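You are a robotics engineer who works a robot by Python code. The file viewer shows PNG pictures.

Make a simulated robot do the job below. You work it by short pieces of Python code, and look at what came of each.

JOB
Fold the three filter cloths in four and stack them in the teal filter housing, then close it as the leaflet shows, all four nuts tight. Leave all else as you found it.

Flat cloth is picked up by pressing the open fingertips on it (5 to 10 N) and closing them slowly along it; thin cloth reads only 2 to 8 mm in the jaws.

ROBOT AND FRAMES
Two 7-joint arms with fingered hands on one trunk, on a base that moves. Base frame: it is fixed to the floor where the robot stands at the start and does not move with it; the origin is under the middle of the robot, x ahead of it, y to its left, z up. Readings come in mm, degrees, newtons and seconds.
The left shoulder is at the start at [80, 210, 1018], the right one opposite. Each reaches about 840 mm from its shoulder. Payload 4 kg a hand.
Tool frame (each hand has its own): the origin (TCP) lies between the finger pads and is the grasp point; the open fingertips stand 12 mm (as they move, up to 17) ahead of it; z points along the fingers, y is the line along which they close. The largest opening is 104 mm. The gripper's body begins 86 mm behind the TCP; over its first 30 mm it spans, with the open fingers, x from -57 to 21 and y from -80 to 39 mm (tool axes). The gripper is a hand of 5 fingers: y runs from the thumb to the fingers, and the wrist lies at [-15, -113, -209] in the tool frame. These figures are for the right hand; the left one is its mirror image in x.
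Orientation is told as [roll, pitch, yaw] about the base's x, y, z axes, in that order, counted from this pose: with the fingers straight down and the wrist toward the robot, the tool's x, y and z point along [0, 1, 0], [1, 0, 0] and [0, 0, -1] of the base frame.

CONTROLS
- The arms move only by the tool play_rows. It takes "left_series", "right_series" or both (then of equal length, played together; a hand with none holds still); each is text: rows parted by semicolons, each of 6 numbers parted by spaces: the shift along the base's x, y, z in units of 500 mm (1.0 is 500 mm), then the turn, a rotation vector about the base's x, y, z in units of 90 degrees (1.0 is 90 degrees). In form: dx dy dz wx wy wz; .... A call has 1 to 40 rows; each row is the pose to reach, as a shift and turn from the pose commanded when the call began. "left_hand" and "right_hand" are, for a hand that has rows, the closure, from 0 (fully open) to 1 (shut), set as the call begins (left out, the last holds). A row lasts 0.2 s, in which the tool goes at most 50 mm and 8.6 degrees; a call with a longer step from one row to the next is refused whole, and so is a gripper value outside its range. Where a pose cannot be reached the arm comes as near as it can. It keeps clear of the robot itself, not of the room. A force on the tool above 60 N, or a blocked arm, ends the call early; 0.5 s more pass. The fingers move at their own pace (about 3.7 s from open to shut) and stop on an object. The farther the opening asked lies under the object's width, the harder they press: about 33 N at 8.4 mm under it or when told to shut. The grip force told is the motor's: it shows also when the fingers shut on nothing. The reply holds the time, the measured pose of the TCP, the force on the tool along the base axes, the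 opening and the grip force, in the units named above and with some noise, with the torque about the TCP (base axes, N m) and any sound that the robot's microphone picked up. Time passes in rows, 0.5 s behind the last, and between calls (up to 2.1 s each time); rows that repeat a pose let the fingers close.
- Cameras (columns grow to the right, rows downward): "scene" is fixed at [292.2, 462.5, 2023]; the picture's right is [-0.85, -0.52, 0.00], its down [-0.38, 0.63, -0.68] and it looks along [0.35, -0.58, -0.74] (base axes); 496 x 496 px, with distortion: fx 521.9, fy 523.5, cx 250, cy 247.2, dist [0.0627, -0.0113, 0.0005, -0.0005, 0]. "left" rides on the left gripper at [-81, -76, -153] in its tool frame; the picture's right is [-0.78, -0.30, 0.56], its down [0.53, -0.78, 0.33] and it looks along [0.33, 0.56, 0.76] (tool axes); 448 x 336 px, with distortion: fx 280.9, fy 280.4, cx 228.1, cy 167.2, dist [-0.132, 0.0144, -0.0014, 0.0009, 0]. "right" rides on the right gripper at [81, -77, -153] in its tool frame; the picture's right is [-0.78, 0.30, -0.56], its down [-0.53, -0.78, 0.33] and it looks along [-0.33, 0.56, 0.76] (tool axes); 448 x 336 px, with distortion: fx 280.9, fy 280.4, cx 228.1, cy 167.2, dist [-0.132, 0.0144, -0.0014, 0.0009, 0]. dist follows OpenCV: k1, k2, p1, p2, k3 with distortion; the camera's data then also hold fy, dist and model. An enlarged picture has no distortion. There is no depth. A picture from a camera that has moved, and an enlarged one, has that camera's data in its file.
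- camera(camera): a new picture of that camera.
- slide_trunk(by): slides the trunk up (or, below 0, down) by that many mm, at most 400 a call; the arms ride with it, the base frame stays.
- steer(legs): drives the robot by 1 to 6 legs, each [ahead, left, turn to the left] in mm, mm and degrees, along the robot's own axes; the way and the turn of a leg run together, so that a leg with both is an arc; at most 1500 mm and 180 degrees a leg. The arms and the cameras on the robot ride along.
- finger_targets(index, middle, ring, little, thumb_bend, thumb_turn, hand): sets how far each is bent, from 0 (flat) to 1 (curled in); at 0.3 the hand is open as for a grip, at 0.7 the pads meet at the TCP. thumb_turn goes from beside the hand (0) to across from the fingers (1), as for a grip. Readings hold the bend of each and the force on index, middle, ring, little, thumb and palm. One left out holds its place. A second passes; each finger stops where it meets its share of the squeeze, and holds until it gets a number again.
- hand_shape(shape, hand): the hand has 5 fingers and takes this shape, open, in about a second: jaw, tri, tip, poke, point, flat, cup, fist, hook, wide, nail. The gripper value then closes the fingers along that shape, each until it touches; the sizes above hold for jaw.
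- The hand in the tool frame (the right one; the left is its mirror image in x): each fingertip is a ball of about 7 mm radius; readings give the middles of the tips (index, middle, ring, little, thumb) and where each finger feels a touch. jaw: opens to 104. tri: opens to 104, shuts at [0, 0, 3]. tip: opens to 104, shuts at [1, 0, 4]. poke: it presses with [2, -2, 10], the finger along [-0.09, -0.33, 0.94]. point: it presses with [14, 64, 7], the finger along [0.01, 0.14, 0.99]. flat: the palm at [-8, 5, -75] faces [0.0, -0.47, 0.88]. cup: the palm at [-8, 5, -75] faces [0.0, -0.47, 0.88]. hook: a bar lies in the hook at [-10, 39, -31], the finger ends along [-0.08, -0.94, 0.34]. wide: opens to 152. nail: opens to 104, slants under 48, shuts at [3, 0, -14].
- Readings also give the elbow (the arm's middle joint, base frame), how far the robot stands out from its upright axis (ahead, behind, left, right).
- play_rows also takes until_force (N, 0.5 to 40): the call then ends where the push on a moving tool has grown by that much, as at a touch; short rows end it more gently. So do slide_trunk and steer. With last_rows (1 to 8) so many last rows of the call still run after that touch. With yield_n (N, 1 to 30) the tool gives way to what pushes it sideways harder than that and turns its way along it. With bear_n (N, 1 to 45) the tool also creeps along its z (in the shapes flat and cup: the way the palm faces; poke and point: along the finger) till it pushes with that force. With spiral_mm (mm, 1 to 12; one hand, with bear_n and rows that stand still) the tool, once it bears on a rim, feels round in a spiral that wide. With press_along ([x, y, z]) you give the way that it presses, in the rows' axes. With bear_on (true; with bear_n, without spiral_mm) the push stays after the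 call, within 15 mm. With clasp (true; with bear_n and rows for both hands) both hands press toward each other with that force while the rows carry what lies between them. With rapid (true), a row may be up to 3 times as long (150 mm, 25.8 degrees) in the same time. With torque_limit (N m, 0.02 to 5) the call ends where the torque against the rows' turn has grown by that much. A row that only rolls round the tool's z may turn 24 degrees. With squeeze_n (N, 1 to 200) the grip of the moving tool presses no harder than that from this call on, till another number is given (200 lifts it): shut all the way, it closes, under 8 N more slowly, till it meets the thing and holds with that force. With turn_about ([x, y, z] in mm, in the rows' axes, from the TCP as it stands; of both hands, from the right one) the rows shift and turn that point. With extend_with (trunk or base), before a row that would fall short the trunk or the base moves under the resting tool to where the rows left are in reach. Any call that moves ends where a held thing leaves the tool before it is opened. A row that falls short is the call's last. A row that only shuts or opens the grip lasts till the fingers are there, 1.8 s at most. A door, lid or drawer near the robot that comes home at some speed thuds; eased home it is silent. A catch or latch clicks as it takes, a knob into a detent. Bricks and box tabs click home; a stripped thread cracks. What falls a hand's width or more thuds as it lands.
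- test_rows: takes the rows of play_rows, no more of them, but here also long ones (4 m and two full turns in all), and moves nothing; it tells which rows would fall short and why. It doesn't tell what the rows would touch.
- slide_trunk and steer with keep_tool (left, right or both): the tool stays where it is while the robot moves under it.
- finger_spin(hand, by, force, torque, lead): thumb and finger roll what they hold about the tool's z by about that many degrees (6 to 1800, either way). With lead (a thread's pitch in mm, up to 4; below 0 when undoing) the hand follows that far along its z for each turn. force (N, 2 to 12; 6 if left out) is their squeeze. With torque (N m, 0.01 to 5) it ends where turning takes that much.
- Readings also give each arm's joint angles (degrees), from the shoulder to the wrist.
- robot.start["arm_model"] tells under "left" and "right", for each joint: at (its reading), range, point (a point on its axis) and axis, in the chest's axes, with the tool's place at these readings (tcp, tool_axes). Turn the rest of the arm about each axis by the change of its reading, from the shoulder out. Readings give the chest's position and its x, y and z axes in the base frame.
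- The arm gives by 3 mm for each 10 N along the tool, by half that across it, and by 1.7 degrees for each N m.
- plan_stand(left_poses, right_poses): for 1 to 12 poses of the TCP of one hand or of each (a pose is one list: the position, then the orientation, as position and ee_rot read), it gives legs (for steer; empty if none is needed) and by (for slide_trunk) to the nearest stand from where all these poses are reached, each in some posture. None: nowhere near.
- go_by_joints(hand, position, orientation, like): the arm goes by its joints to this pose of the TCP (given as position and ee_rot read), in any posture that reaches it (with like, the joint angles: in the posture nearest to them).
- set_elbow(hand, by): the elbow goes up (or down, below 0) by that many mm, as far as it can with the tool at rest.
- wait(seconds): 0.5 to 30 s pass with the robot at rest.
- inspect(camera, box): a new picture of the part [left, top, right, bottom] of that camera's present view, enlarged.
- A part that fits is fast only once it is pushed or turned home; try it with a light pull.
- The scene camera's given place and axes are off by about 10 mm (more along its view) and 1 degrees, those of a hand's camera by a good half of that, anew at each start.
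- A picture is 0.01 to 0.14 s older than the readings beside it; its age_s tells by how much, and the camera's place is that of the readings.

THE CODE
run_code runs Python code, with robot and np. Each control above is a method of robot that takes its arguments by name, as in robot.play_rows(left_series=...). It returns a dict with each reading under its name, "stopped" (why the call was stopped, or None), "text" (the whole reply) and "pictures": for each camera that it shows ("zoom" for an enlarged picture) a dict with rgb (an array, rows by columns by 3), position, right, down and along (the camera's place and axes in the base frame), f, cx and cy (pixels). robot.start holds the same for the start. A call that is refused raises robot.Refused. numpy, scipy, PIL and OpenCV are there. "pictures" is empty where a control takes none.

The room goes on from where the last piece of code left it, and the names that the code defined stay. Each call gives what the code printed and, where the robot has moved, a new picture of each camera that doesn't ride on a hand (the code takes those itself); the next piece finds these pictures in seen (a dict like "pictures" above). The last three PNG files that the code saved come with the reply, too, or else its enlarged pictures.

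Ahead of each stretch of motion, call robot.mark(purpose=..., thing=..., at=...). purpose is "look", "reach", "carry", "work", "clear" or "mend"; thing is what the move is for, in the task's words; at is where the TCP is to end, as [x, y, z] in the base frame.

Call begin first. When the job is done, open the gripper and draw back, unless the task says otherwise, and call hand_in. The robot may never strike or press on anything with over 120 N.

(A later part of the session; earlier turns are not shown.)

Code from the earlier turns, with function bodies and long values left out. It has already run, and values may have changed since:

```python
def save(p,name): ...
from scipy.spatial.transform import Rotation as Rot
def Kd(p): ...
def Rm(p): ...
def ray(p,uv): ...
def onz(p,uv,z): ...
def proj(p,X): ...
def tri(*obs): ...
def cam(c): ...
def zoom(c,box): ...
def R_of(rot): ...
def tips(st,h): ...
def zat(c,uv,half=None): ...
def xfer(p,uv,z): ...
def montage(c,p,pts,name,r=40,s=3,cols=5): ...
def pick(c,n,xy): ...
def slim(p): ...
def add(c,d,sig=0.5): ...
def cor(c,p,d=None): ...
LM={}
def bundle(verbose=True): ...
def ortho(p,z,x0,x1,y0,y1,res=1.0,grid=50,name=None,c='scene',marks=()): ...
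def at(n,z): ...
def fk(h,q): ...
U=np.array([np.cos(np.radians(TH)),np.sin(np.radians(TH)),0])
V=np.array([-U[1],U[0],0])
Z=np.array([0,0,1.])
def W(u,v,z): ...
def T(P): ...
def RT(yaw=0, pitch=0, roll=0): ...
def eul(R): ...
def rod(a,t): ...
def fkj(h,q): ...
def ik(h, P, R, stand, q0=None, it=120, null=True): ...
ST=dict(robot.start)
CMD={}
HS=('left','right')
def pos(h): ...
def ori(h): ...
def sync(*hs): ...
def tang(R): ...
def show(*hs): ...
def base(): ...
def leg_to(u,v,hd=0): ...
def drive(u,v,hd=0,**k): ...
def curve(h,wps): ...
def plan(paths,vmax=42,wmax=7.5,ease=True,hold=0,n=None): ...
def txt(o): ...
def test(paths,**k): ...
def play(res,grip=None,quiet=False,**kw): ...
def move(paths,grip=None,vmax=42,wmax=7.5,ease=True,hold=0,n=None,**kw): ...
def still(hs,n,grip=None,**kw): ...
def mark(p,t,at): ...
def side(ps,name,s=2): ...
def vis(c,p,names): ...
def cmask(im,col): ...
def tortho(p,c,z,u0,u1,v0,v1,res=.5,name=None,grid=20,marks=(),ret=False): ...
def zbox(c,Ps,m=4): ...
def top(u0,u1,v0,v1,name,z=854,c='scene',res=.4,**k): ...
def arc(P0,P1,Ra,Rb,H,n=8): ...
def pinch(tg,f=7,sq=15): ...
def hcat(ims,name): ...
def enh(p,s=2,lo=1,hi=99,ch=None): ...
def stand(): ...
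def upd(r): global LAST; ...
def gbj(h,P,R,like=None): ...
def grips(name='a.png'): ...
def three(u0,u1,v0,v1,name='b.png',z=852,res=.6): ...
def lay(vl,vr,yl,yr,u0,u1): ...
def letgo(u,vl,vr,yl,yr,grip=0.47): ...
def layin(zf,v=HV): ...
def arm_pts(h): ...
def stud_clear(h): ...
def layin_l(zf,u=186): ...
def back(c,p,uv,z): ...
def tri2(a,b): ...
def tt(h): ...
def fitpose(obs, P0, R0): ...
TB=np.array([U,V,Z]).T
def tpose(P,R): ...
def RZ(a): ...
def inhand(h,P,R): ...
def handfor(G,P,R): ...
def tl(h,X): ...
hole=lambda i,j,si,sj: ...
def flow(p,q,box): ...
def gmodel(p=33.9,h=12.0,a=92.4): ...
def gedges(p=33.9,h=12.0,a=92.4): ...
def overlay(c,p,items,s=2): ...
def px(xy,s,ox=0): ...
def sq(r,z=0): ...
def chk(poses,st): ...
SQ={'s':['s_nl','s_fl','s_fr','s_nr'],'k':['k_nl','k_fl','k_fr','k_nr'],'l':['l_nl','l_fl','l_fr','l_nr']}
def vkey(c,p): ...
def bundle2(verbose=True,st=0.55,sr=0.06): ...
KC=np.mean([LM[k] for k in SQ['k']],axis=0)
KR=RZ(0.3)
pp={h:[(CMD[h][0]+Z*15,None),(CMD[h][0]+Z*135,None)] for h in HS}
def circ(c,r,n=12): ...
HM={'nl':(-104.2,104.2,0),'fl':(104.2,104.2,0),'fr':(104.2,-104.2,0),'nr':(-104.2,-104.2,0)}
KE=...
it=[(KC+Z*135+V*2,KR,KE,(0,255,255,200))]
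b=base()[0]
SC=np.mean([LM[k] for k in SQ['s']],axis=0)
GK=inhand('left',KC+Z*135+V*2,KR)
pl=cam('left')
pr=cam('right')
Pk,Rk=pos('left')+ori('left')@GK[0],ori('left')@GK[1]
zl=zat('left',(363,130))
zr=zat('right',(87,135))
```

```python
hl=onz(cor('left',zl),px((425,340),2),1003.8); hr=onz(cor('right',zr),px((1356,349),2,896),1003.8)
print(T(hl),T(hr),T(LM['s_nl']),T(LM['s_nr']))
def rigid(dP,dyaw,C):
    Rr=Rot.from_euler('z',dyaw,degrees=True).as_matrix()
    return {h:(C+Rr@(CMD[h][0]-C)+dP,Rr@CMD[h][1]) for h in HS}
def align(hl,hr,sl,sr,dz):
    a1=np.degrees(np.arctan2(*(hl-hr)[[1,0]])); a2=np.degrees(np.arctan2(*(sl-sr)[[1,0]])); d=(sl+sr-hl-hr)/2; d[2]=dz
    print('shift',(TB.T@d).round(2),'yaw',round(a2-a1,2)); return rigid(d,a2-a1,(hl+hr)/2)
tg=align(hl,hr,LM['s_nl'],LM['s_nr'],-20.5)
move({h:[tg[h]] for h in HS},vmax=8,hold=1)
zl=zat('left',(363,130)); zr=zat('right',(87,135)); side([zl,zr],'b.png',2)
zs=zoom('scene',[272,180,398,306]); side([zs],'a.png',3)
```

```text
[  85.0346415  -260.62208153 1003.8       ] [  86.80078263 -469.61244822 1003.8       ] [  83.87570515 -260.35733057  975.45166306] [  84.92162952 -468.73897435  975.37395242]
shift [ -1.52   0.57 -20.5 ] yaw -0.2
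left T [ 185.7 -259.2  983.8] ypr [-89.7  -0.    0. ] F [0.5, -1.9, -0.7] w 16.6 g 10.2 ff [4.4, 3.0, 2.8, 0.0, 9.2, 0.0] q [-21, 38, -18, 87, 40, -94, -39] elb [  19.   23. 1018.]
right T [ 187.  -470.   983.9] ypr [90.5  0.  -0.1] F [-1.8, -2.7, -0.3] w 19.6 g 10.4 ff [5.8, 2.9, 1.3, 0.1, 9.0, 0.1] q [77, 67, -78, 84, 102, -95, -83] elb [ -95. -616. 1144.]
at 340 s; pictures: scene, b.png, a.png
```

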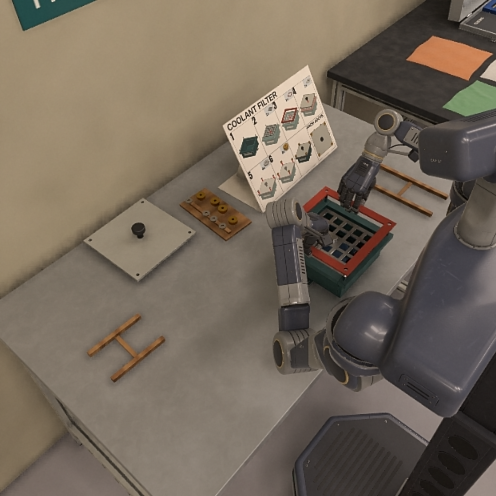

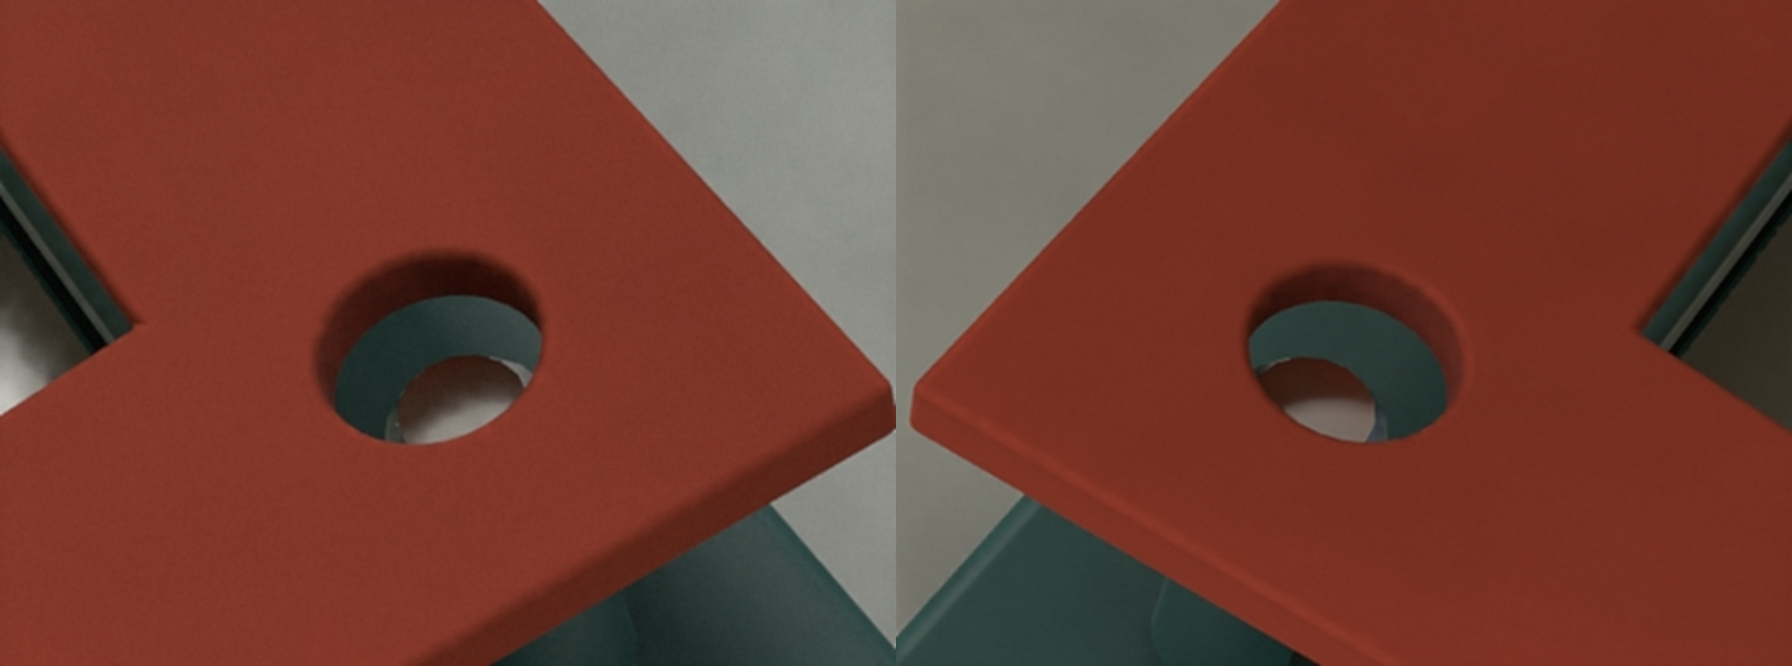

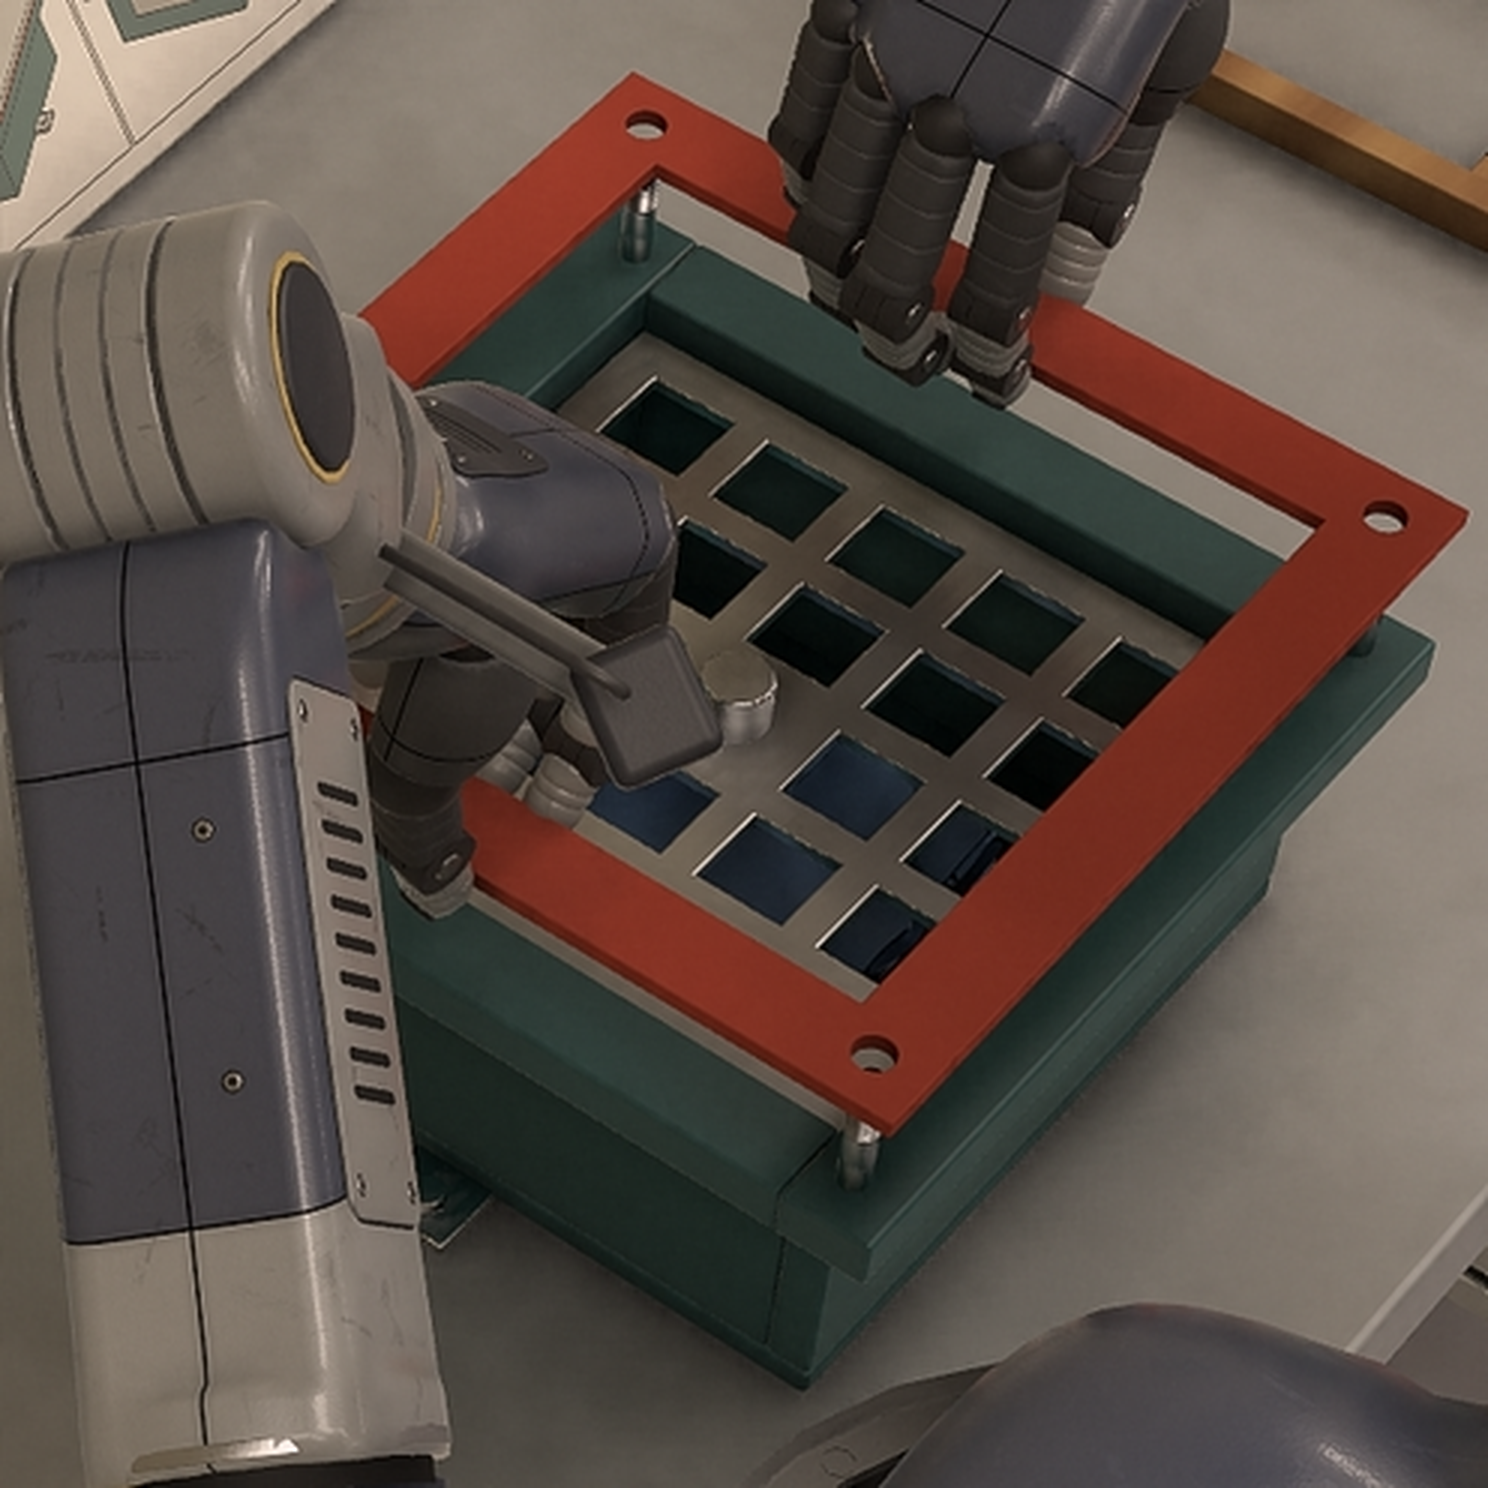

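```python
Lz,Rz_=cor('left',zl),cor('right',zr)
hl=onz(Lz,px((429,346),2),983.4); hr=onz(Rz_,px((1355,352),2,896),983.4)
sl=onz(Lz,px((461,406),2),975.4); sr=onz(Rz_,px((1315,406),2,896),975.4)
print(T(hl),T(sl),T(hr),T(sr))
tg=align(hl,hr,sl,sr,-3)
move({h:[tg[h],(tg[h][0]-Z*12,None)] for h in HS},vmax=4,ease=False)
zl=zat('left',(363,130)); zr=zat('right',(87,135)); side([zl,zr],'b.png',2)
zs=zoom('scene',[272,180,398,306]); side([zs],'a.png',2)
```

```text
[  83.45812758 -260.03889436  983.4       ] [  83.1000308  -260.23232665  975.4       ] [  84.9935458  -469.31367028  983.4       ] [  84.19097632 -469.39096418  975.4       ]
shift [-0.58 -0.14 -3.  ] yaw -0.12
left T [ 185.1 -259.5  968.3] ypr [-89.9  -0.    0. ] F [0.4, -2.6, 0.5] w 16.9 g 10.0 ff [4.2, 3.1, 3.3, 0.1, 9.4, 0.0] q [-20, 36, -19, 86, 39, -93, -40] elb [  12.   26. 1013.]
right T [ 185.6 -470.4  969.3] ypr [90.1  0.1 -0.1] F [0.8, 0.2, 1.1] w 19.3 g 10.5 ff [6.2, 2.7, 0.9, 0.1, 8.5, 0.1] q [78, 65, -80, 84, 101, -94, -84] elb [ -99. -612. 1136.]
at 341 s; pictures: scene, b.png, a.png
```

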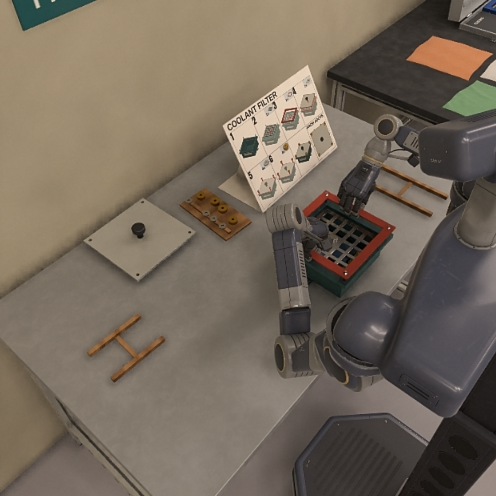

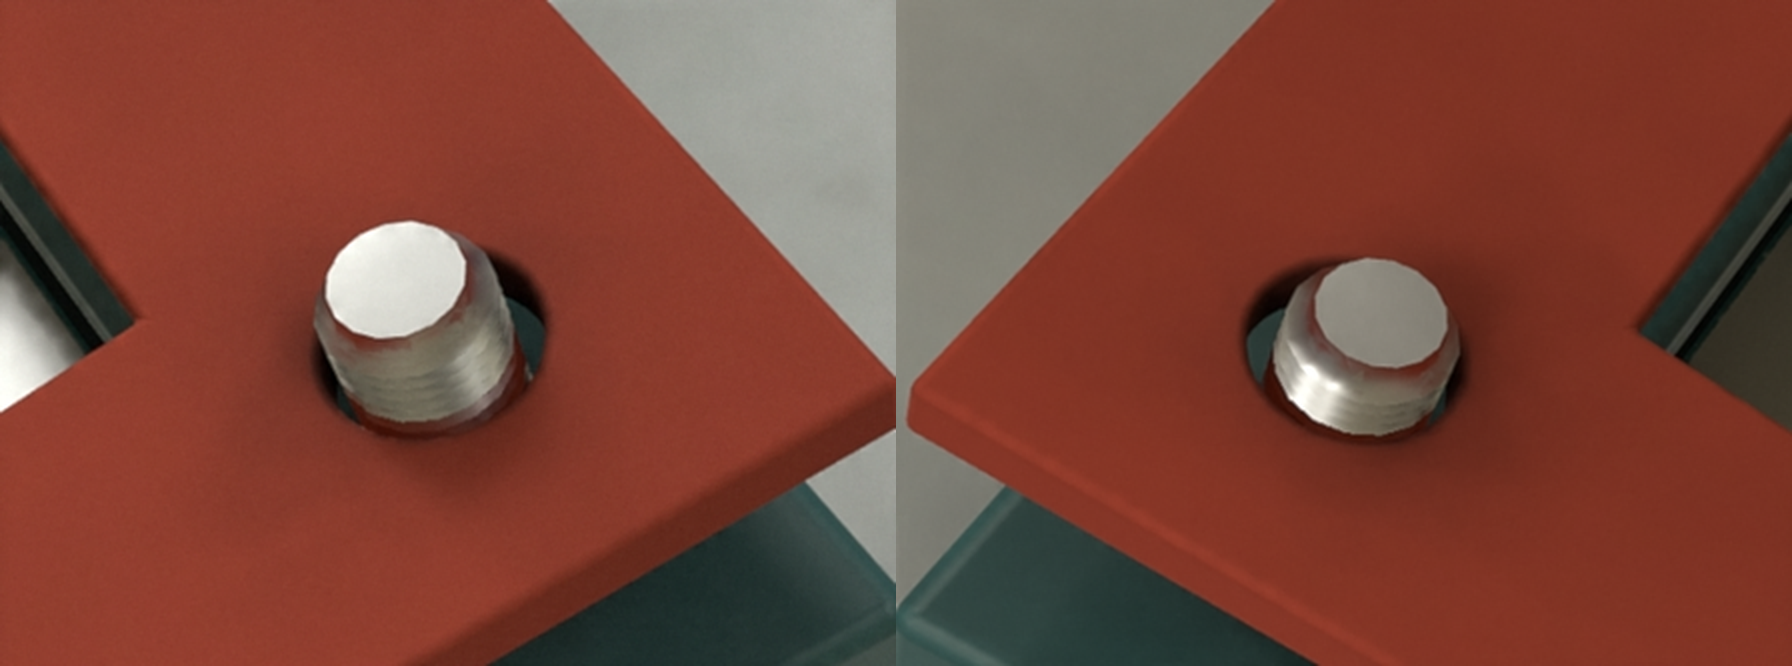

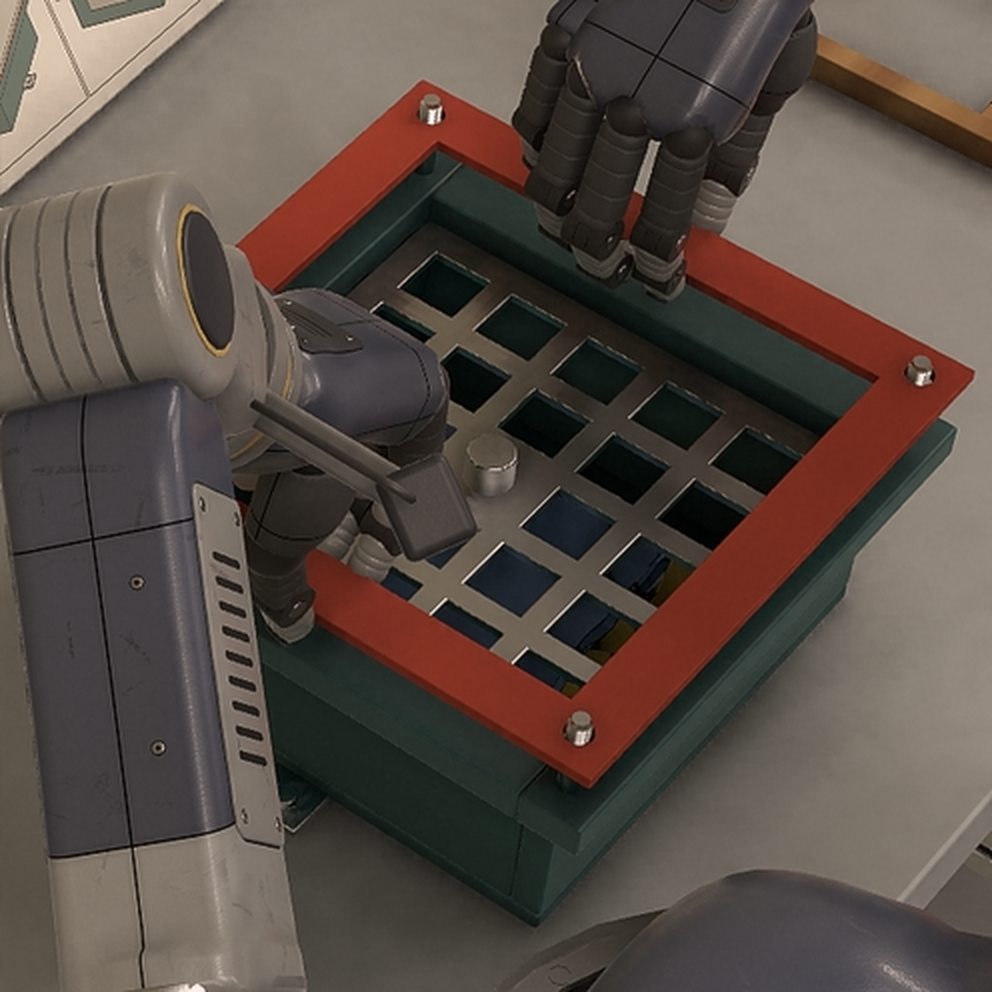

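```python
move({'left':[(CMD['left'][0]-Z*22.8+U*0.3,None)],'right':[(CMD['right'][0]-Z*23.6+U*0.5,None)]},vmax=7)
for h in HS: print(h,ST.get(h+'_touch'))
mark('clear','red gasket',W(186,-255,1030))
still(HS,2,grip=0.62)
k=proj(cor('scene',cam('scene')),W(665,-46,900))[0]; zk=zoom('scene',[k[0]-20,k[1]-20,k[0]+20,k[1]+20])
zs=zoom('scene',[272,180,398,306]); side([zs,zk],'a.png',2)
zl=zbox('scene',[W(a_,b_,872) for a_ in(535,795) for b_ in(85,-175)]); side([zl],'b.png',3)
```

```text
left T [ 185.6 -259.8  946.3] ypr [-89.8  -0.    0. ] F [-0.3, -0.3, 0.1] w 16.9 g 10.3 ff [4.1, 2.9, 2.8, 0.0, 9.7, 0.1] q [-20, 34, -19, 84, 38, -89, -43] elb [   3.   30. 1008.]
right T [ 186.8 -470.4  945.7] ypr [90.1  0.1 -0.1] F [0.6, -1.4, 1.6] w 19.3 g 9.9 ff [5.9, 2.6, 1.0, 0.0, 9.3, 0.1] q [78, 63, -82, 82, 99, -92, -87] elb [ -99. -608. 1129.]
left [[-5.6, 11.3, 4.4], [10.4, 11.0, 4.8], [26.6, 10.1, 0.7], None, [0.0, -12.8, 2.5]]
right [[6.4, 11.6, 3.8], [-10.7, 12.0, 4.1], [-28.2, 10.7, 0.7], None, [-0.6, -13.2, 3.2]]
left T [ 185.8 -259.6  946. ] ypr [-89.7  -0.    0. ] F [-0.5, -1.2, 0.1] w 37.6 g 0.0 ff [0.0, 0.0, 0.1, 0.0, 0.0, 0.0] q [-20, 34, -19, 84, 38, -89, -43] elb [   3.   30. 1008.]
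right T [ 186.8 -470.5  945.5] ypr [90.1  0.1 -0.1] F [0.3, -1.5, 0.3] w 38.2 g 0.1 ff [0.0, 0.0, 0.0, 0.0, 0.0, 0.1] q [78, 63, -82, 82, 99, -92, -87] elb [ -99. -608. 1129.]
at 344 s; pictures: scene, a.png, b.png
```

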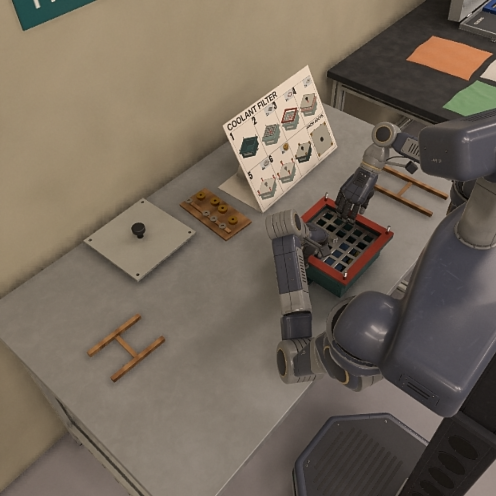

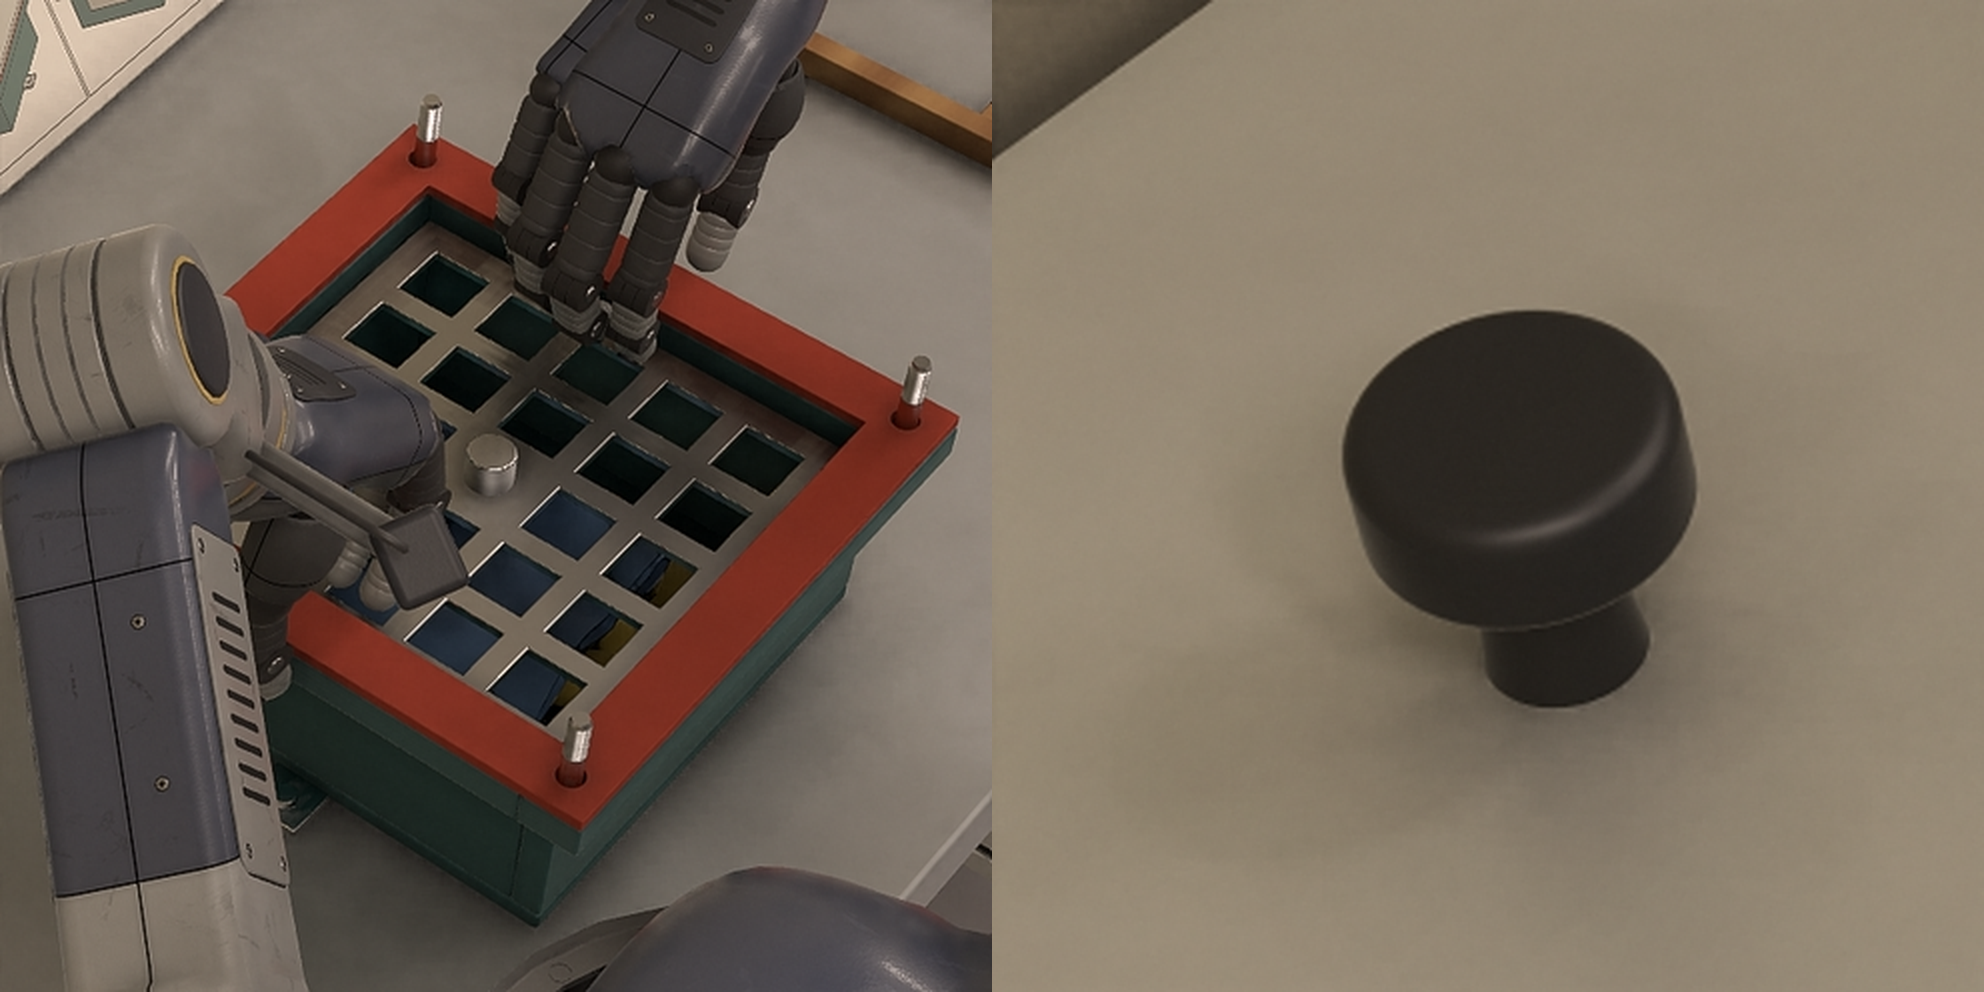

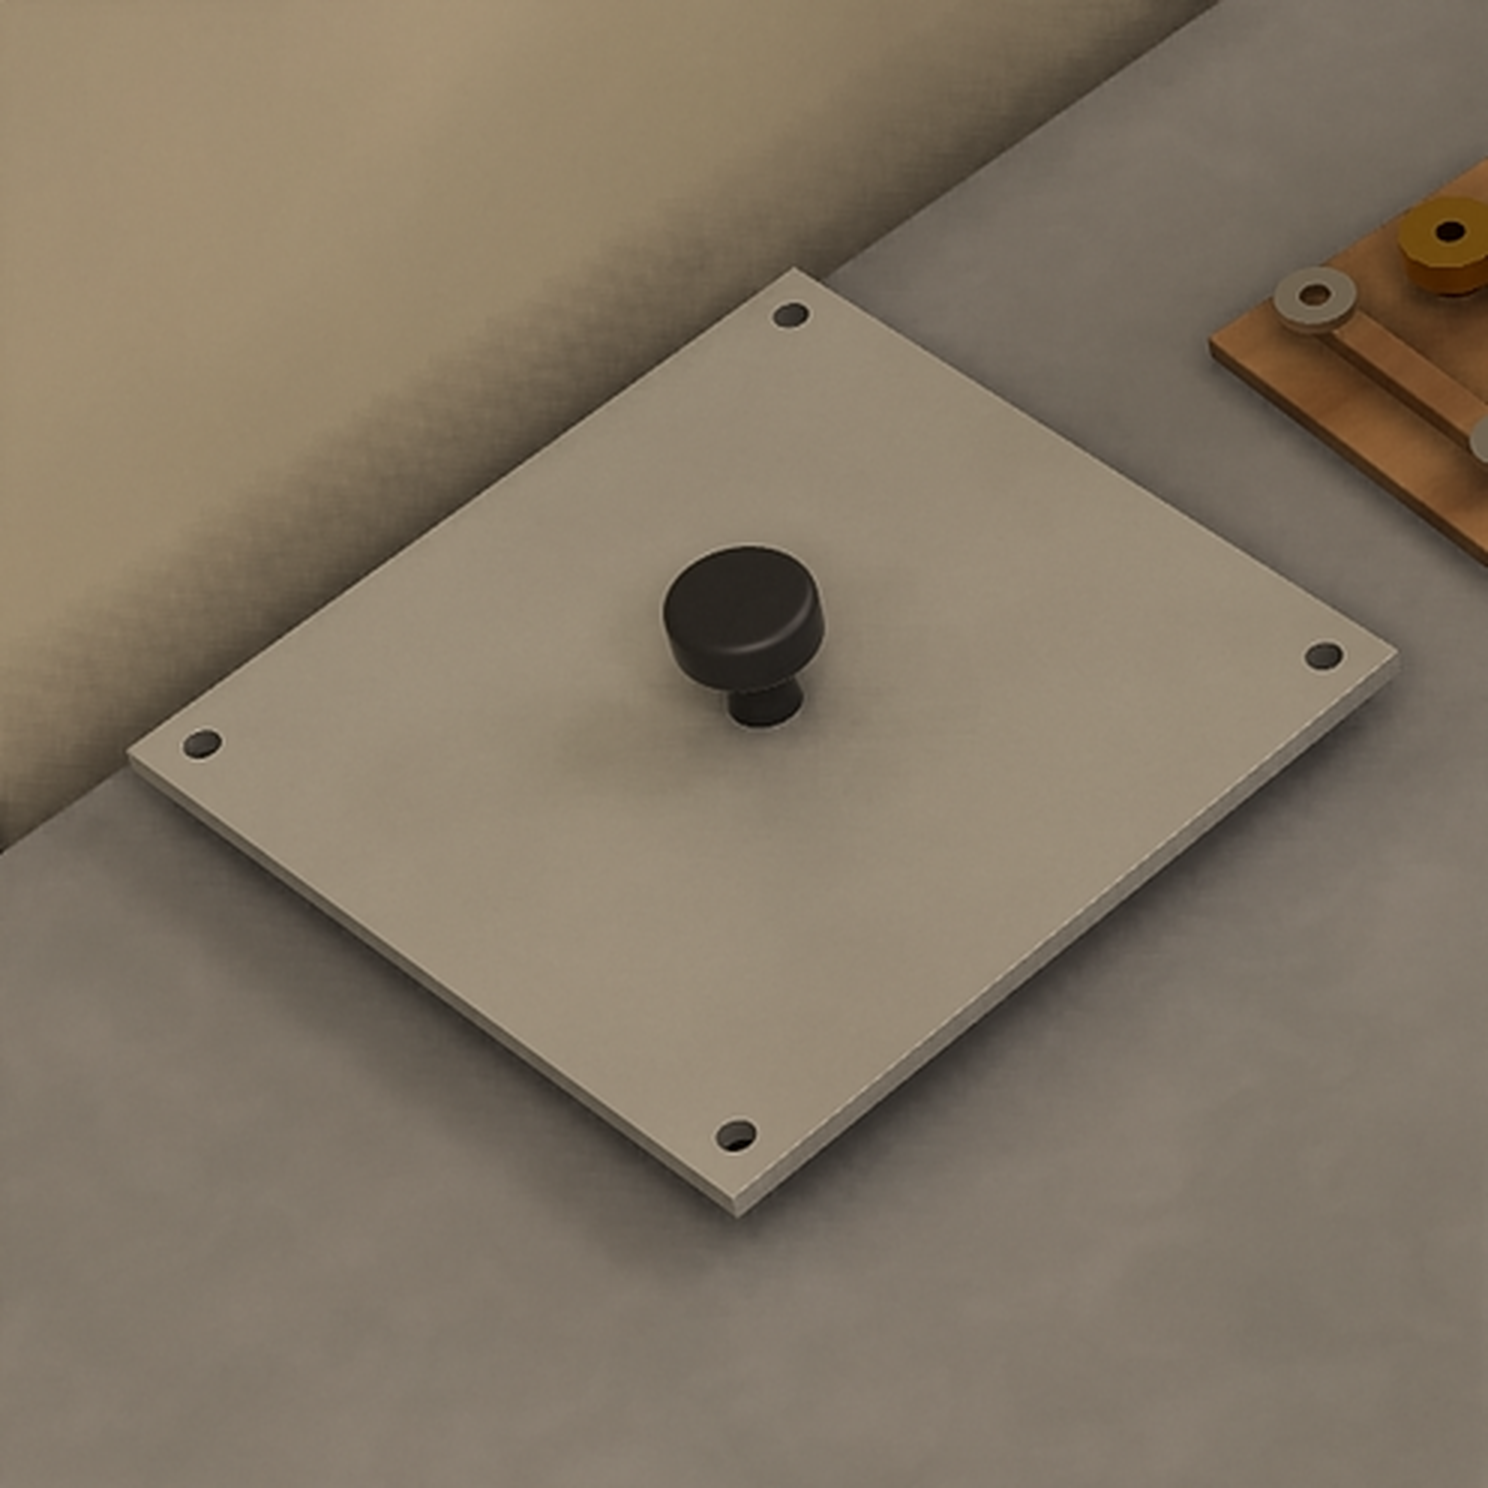

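```python
zc=zoom('scene',[300,220,496,496]); side([zc],'a.png',2.5)
print(zc['rgb'].shape,[T(p).round().tolist() for p in arm_pts('left')])
Sk=cor('scene',zk)
LC=np.mean([LM[k] for k in SQ['l']],axis=0); print(T(LC))
def onaxis(p,uv,C):
    o,v=ray(p,uv); t=((C-o)[:2]@v[:2])/(v[:2]@v[:2]); X=o+t*v; return X[2].round(1),np.linalg.norm((X-C)[:2]).round(1)
for n,xy in [('top centre',(1512,428)),('head bottom centre',(1527,512)),('stem base centre',(1567,650)),('head left',(1344,462)),('head right',(1690,440)),('stem L',(1485,660)),('stem R',(1649,638))]: print(n,onaxis(Sk,px(xy,2,992),LC))
```

```text
(496, 496, 3) [[-664.0, 51.0, 1338.0], [-664.0, 51.0, 1268.0], [-615.0, 42.0, 1193.0], [-514.0, 31.0, 1008.0], [-450.0, -13.0, 1068.0], [-293.0, -108.0, 1157.0], [-285.0, -149.0, 1101.0]]
[664.88413561 -49.63624612 872.58254686]
top centre (np.float64(910.5), np.float64(0.4))
head bottom centre (np.float64(896.2), np.float64(0.4))
stem base centre (np.float64(871.7), np.float64(0.0))
head left (np.float64(912.0), np.float64(19.4))
head right (np.float64(901.8), np.float64(20.2))
stem L (np.float64(873.5), np.float64(9.7))
stem R (np.float64(870.4), np.float64(9.8))
at 344 s; pictures: a.png
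```

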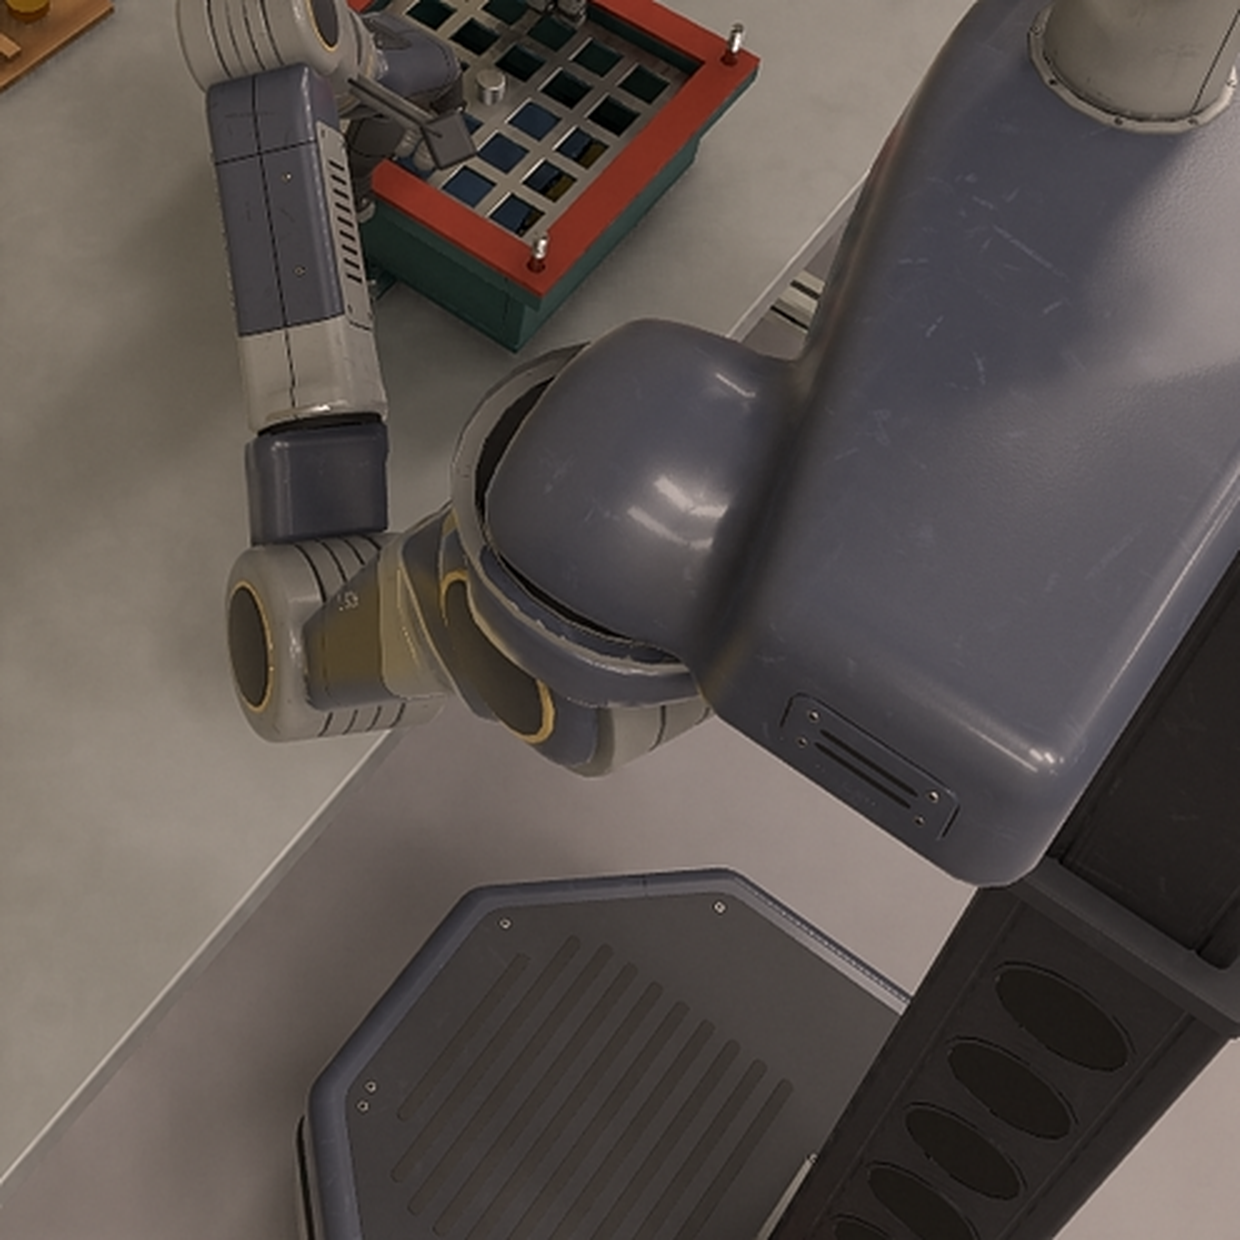

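```python
A_=np.array(arm_pts('left')); print(A_.round(), np.linalg.norm(A_[3]-A_[1]), np.linalg.norm(A_[5]-A_[3]))
Sc=cor('scene',zc); b=base()[0]
def onv(p,uv,v):
    o,d=ray(p,uv); t=(v-o@V)/(d@V); return T(o+t*d).round()
print('column',[onv(Sc,px(xy,2.5),b[1]+dv)-[b[0],0,0] for xy in[(770,1235),(980,885)] for dv in(50,90)])
print('chest bottom',[onv(Sc,px(xy,2.5),b[1]+dv)-[b[0],0,0] for xy in[(985,885),(700,700)] for dv in(120,160)])
print('chest front',[onv(Sc,px(xy,2.5),b[1]+dv)-[b[0],0,0] for xy in[(810,330),(870,180)] for dv in(0,60)])
def bestyaw(h,P,yaws,st,q0=[-20,40,-20,85,35,-90,-35]):
    o=[]
    for y in yaws:
        q,e,m,el=ik(h,P,RT(y,0,0),st,q0,it=60); o.append((y,float(e),int(m),int(q[3])))
    return o
for st in [(-50,-230,0,1230),(-60,-150,0,1260),(-110,-230,0,1260),(-40,-150,0,1300)]:
    print(st)
    for n,P,ys in [('lid',W(665,-50,890),[0,-20]),('w4',W(668,-250,872),[-30,-60,-110]),('n4',W(653,-290,872),[-20,-60]),('w2',W(551,-244,872),[-60,-90]),('nl',W(84,-260,990),[-60,-90,-120]),('nr',W(85,-469,990),[-60,-90,-120]),('fl',W(292,-259,990),[-30,-60,-90]),('fr',W(293,-468,990),[-30,-60,-90])]:
        print('  ',n,bestyaw('left',P,ys,st))
```

```text
[[-140.   76. 1338.]
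 [-140.   76. 1268.]
 [ -93.   59. 1193.]
 [   4.   30. 1008.]
 [  60.  -24. 1068.]
 [ 199. -144. 1157.]
 [ 199. -186. 1101.]] 300.7034721872972 300.65684998103035
column [array([-63.8, -84. , 446. ]), array([-64.8, -44. , 552. ]), array([-62.8, -84. , 962. ]), array([ -63.8,  -44. , 1033. ])]
chest bottom [array([ -65.8,  -14. , 1089. ]), array([ -67.8,   26. , 1160. ]), array([  66.2,  -14. , 1081. ]), array([  55.2,   26. , 1152. ])]
chest front [array([ 107.2, -134. , 1189. ]), array([  90.2,  -74. , 1266. ]), array([ 104.2, -134. , 1292. ]), array([  87.2,  -74. , 1360. ])]
(-50, -230, 0, 1230)
   lid [(0, 0.0, 43, 45), (-20, 0.0, 37, 39)]
   w4 [(-30, 0.0, 11, 13), (-60, 112.7, 0, 2), (-110, 444.9, 0, 2)]
   n4 [(-20, 0.0, 16, 18), (-60, 195.5, 0, 2)]
   w2 [(-60, 0.0, 44, 54), (-90, 0.0, 28, 30)]
   nl [(-60, 5.9, 0, 145), (-90, 0.0, 3, 143), (-120, 0.0, 13, 134)]
   nr [(-60, 0.0, 11, 102), (-90, 0.0, 27, 102), (-120, 0.0, 35, 93)]
   fl [(-30, 0.0, 6, 124), (-60, 0.0, 15, 121), (-90, 0.0, 29, 111)]
   fr [(-30, 0.0, 17, 84), (-60, 0.0, 27, 86), (-90, 0.0, 33, 79)]
(-60, -150, 0, 1260)
   lid [(0, 0.0, 30, 32), (-20, 0.0, 27, 29)]
   w4 [(-30, 251.1, 0, 2), (-60, 312.2, 0, 2), (-110, 486.2, 0, 2)]
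   n4 [(-20, 75.6, 0, 2), (-60, 325.7, 0, 2)]
   w2 [(-60, 0.0, 34, 36), (-90, 102.9, 0, 2)]
   nl [(-60, 0.0, 10, 128), (-90, 0.0, 16, 127), (-120, 0.0, 29, 118)]
   nr [(-60, 0.0, 25, 81), (-90, 0.0, 36, 81), (-120, 0.0, 39, 71)]
   fl [(-30, 0.0, 15, 109), (-60, 0.0, 22, 108), (-90, 0.0, 28, 99)]
   fr [(-30, 0.0, 30, 60), (-60, 0.0, 39, 64), (-90, 0.0, 41, 56)]
(-110, -230, 0, 1260)
   lid [(0, 25.2, 0, 2), (-20, 68.4, 0, 2)]
   w4 [(-30, 298.9, 0, 2), (-60, 397.4, 0, 2), (-110, 574.5, 0, 2)]
   n4 [(-20, 114.7, 0, 2), (-60, 391.6, 0, 2)]
   w2 [(-60, 0.0, 21, 23), (-90, 169.5, 0, 2)]
   nl [(-60, 0.0, 7, 140), (-90, 0.0, 7, 135), (-120, 0.0, 23, 124)]
   nr [(-60, 0.0, 20, 99), (-90, 0.0, 31, 97), (-120, 0.0, 35, 86)]
   fl [(-30, 0.0, 17, 113), (-60, 0.0, 21, 109), (-90, 0.0, 27, 97)]
   fr [(-30, 0.0, 27, 75), (-60, 0.0, 35, 76), (-90, 0.0, 36, 66)]
(-40, -150, 0, 1300)
   lid [(0, 0.0, 33, 35), (-20, 0.0, 30, 32)]
   w4 [(-30, 81.0, 0, 2), (-60, 253.8, 0, 2), (-110, 463.5, 0, 2)]
   n4 [(-20, 245.2, 0, 2), (-60, 283.6, 0, 2)]
   w2 [(-60, 0.0, 36, 38), (-90, 46.8, 0, 2)]
   nl [(-60, 0.0, 20, 126), (-90, 0.0, 22, 125), (-120, 0.0, 20, 117)]
   nr [(-60, 0.0, 29, 79), (-90, 0.0, 40, 80), (-120, 0.0, 43, 71)]
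   fl [(-30, 0.0, 22, 109), (-60, 0.0, 27, 109), (-90, 0.0, 27, 100)]
   fr [(-30, 0.0, 33, 60), (-60, 0.0, 43, 65), (-90, 0.0, 45, 58)]
at 344 s; pictures: none, as the robot has not moved
```

```python
sync(); b=base()[0]; A=np.array([-35.,-205.]); d=A-b
PL,RL=CMD['left']; PR,RR=CMD['right']
mark('reach','lid',W(665,-52,885))
pp={'left':[(PL+Z*45,RL),(W(215,-215,1030),RT(-80,0,0)),(W(350,-70,1030),RT(-42,0,0)),(W(660-d[0],-52-d[1],985),RT(-10,0,0))],
    'right':[(PR+Z*45,RR),(W(175,-490,1025),RT(88,0,0)),(W(110,-545,1055),RT(80,0,0)),(W(235-d[0],-640-d[1],1065),RT(75,0,0))]}
test(pp)
move(pp,grip={'left':0.36,'right':0.62},squeeze_n=200)
```

```text
14 rows: every row is in reach
left fingertips at the last pose, as now bent (base frame): [[1001.0, -164.0, 980.0], [1007.0, -148.0, 979.0], [1014.0, -133.0, 984.0], [1019.0, -120.0, 996.0], [951.0, -140.0, 981.0]]
right fingertips at the last pose, as now bent (base frame): [[464.0, -629.0, 1061.0], [479.0, -637.0, 1061.0], [495.0, -643.0, 1064.0], [510.0, -648.0, 1077.0], [447.0, -682.0, 1062.0]]
left T [476.2  18.8 984.2] ypr [-10.5  -0.2   0.1] F [-1.3, 0.2, -0.7] w 68.0 g 0.1 ff [0.0, 0.1, 0.1, 0.0, 0.0, 0.0] q [0, 54, -5, 56, 8, -73, -6] elb [  91.   78. 1075.]
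right T [  50.3 -569.2 1064.9] ypr [75.2 -0.3 -0. ] F [-0.5, -0.9, 1.4] w 38.2 g 0.0 ff [0.0, 0.0, 0.1, 0.0, 0.1, 0.0] q [107, 71, -69, 95, 110, -109, -80] elb [-234. -608. 1160.]
at 348 s; pictures: scene
```

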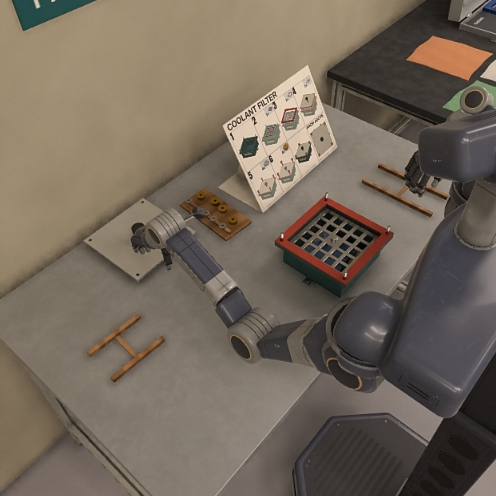

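```python
drive(A[0],A[1],0); show()
pl=cam('left'); pr=cam('right'); side([pl,pr],'c.png',2)
LM['lk']=LC+Z*38.5
a1=vis('left',pl,['l_nl','l_nr','l_fl','l_fr','lk','w4','w3','n4','n3']); montage('left',pl,a1,'a.png',r=70,s=3,cols=4); print(list(a1))
a2=vis('right',pr,['s_nr','s_fr','s_nl','s_fl','gk2']); montage('right',pr,a2,'b.png',r=70,s=3,cols=5); print(list(a2))
```

```text
base (array([ -30.6, -207.6]), -0.3, 1266.8)
left T [663.1 -59.7 984.3] ypr [-11.   -0.1   0.1] F [0.2, -1.2, 0.0] w 68.0 g 0.1 ff [0.0, 0.1, 0.0, 0.1, 0.0, 0.1] q [0, 54, -5, 56, 8, -73, -6] elb [ 278.    3. 1074.]
right T [ 232.5 -644.  1065. ] ypr [74.7 -0.3  0. ] F [-1.2, -4.0, -2.0] w 38.2 g 0.0 ff [0.0, 0.0, 0.1, 0.0, 0.0, 0.0] q [107, 71, -69, 95, 110, -109, -80] elb [ -53. -681. 1160.]
['l_fl', 'l_fr', 'lk']
['s_nr', 's_fr', 's_fl', 'gk2']
at 350 s; pictures: scene, c.png, a.png
```

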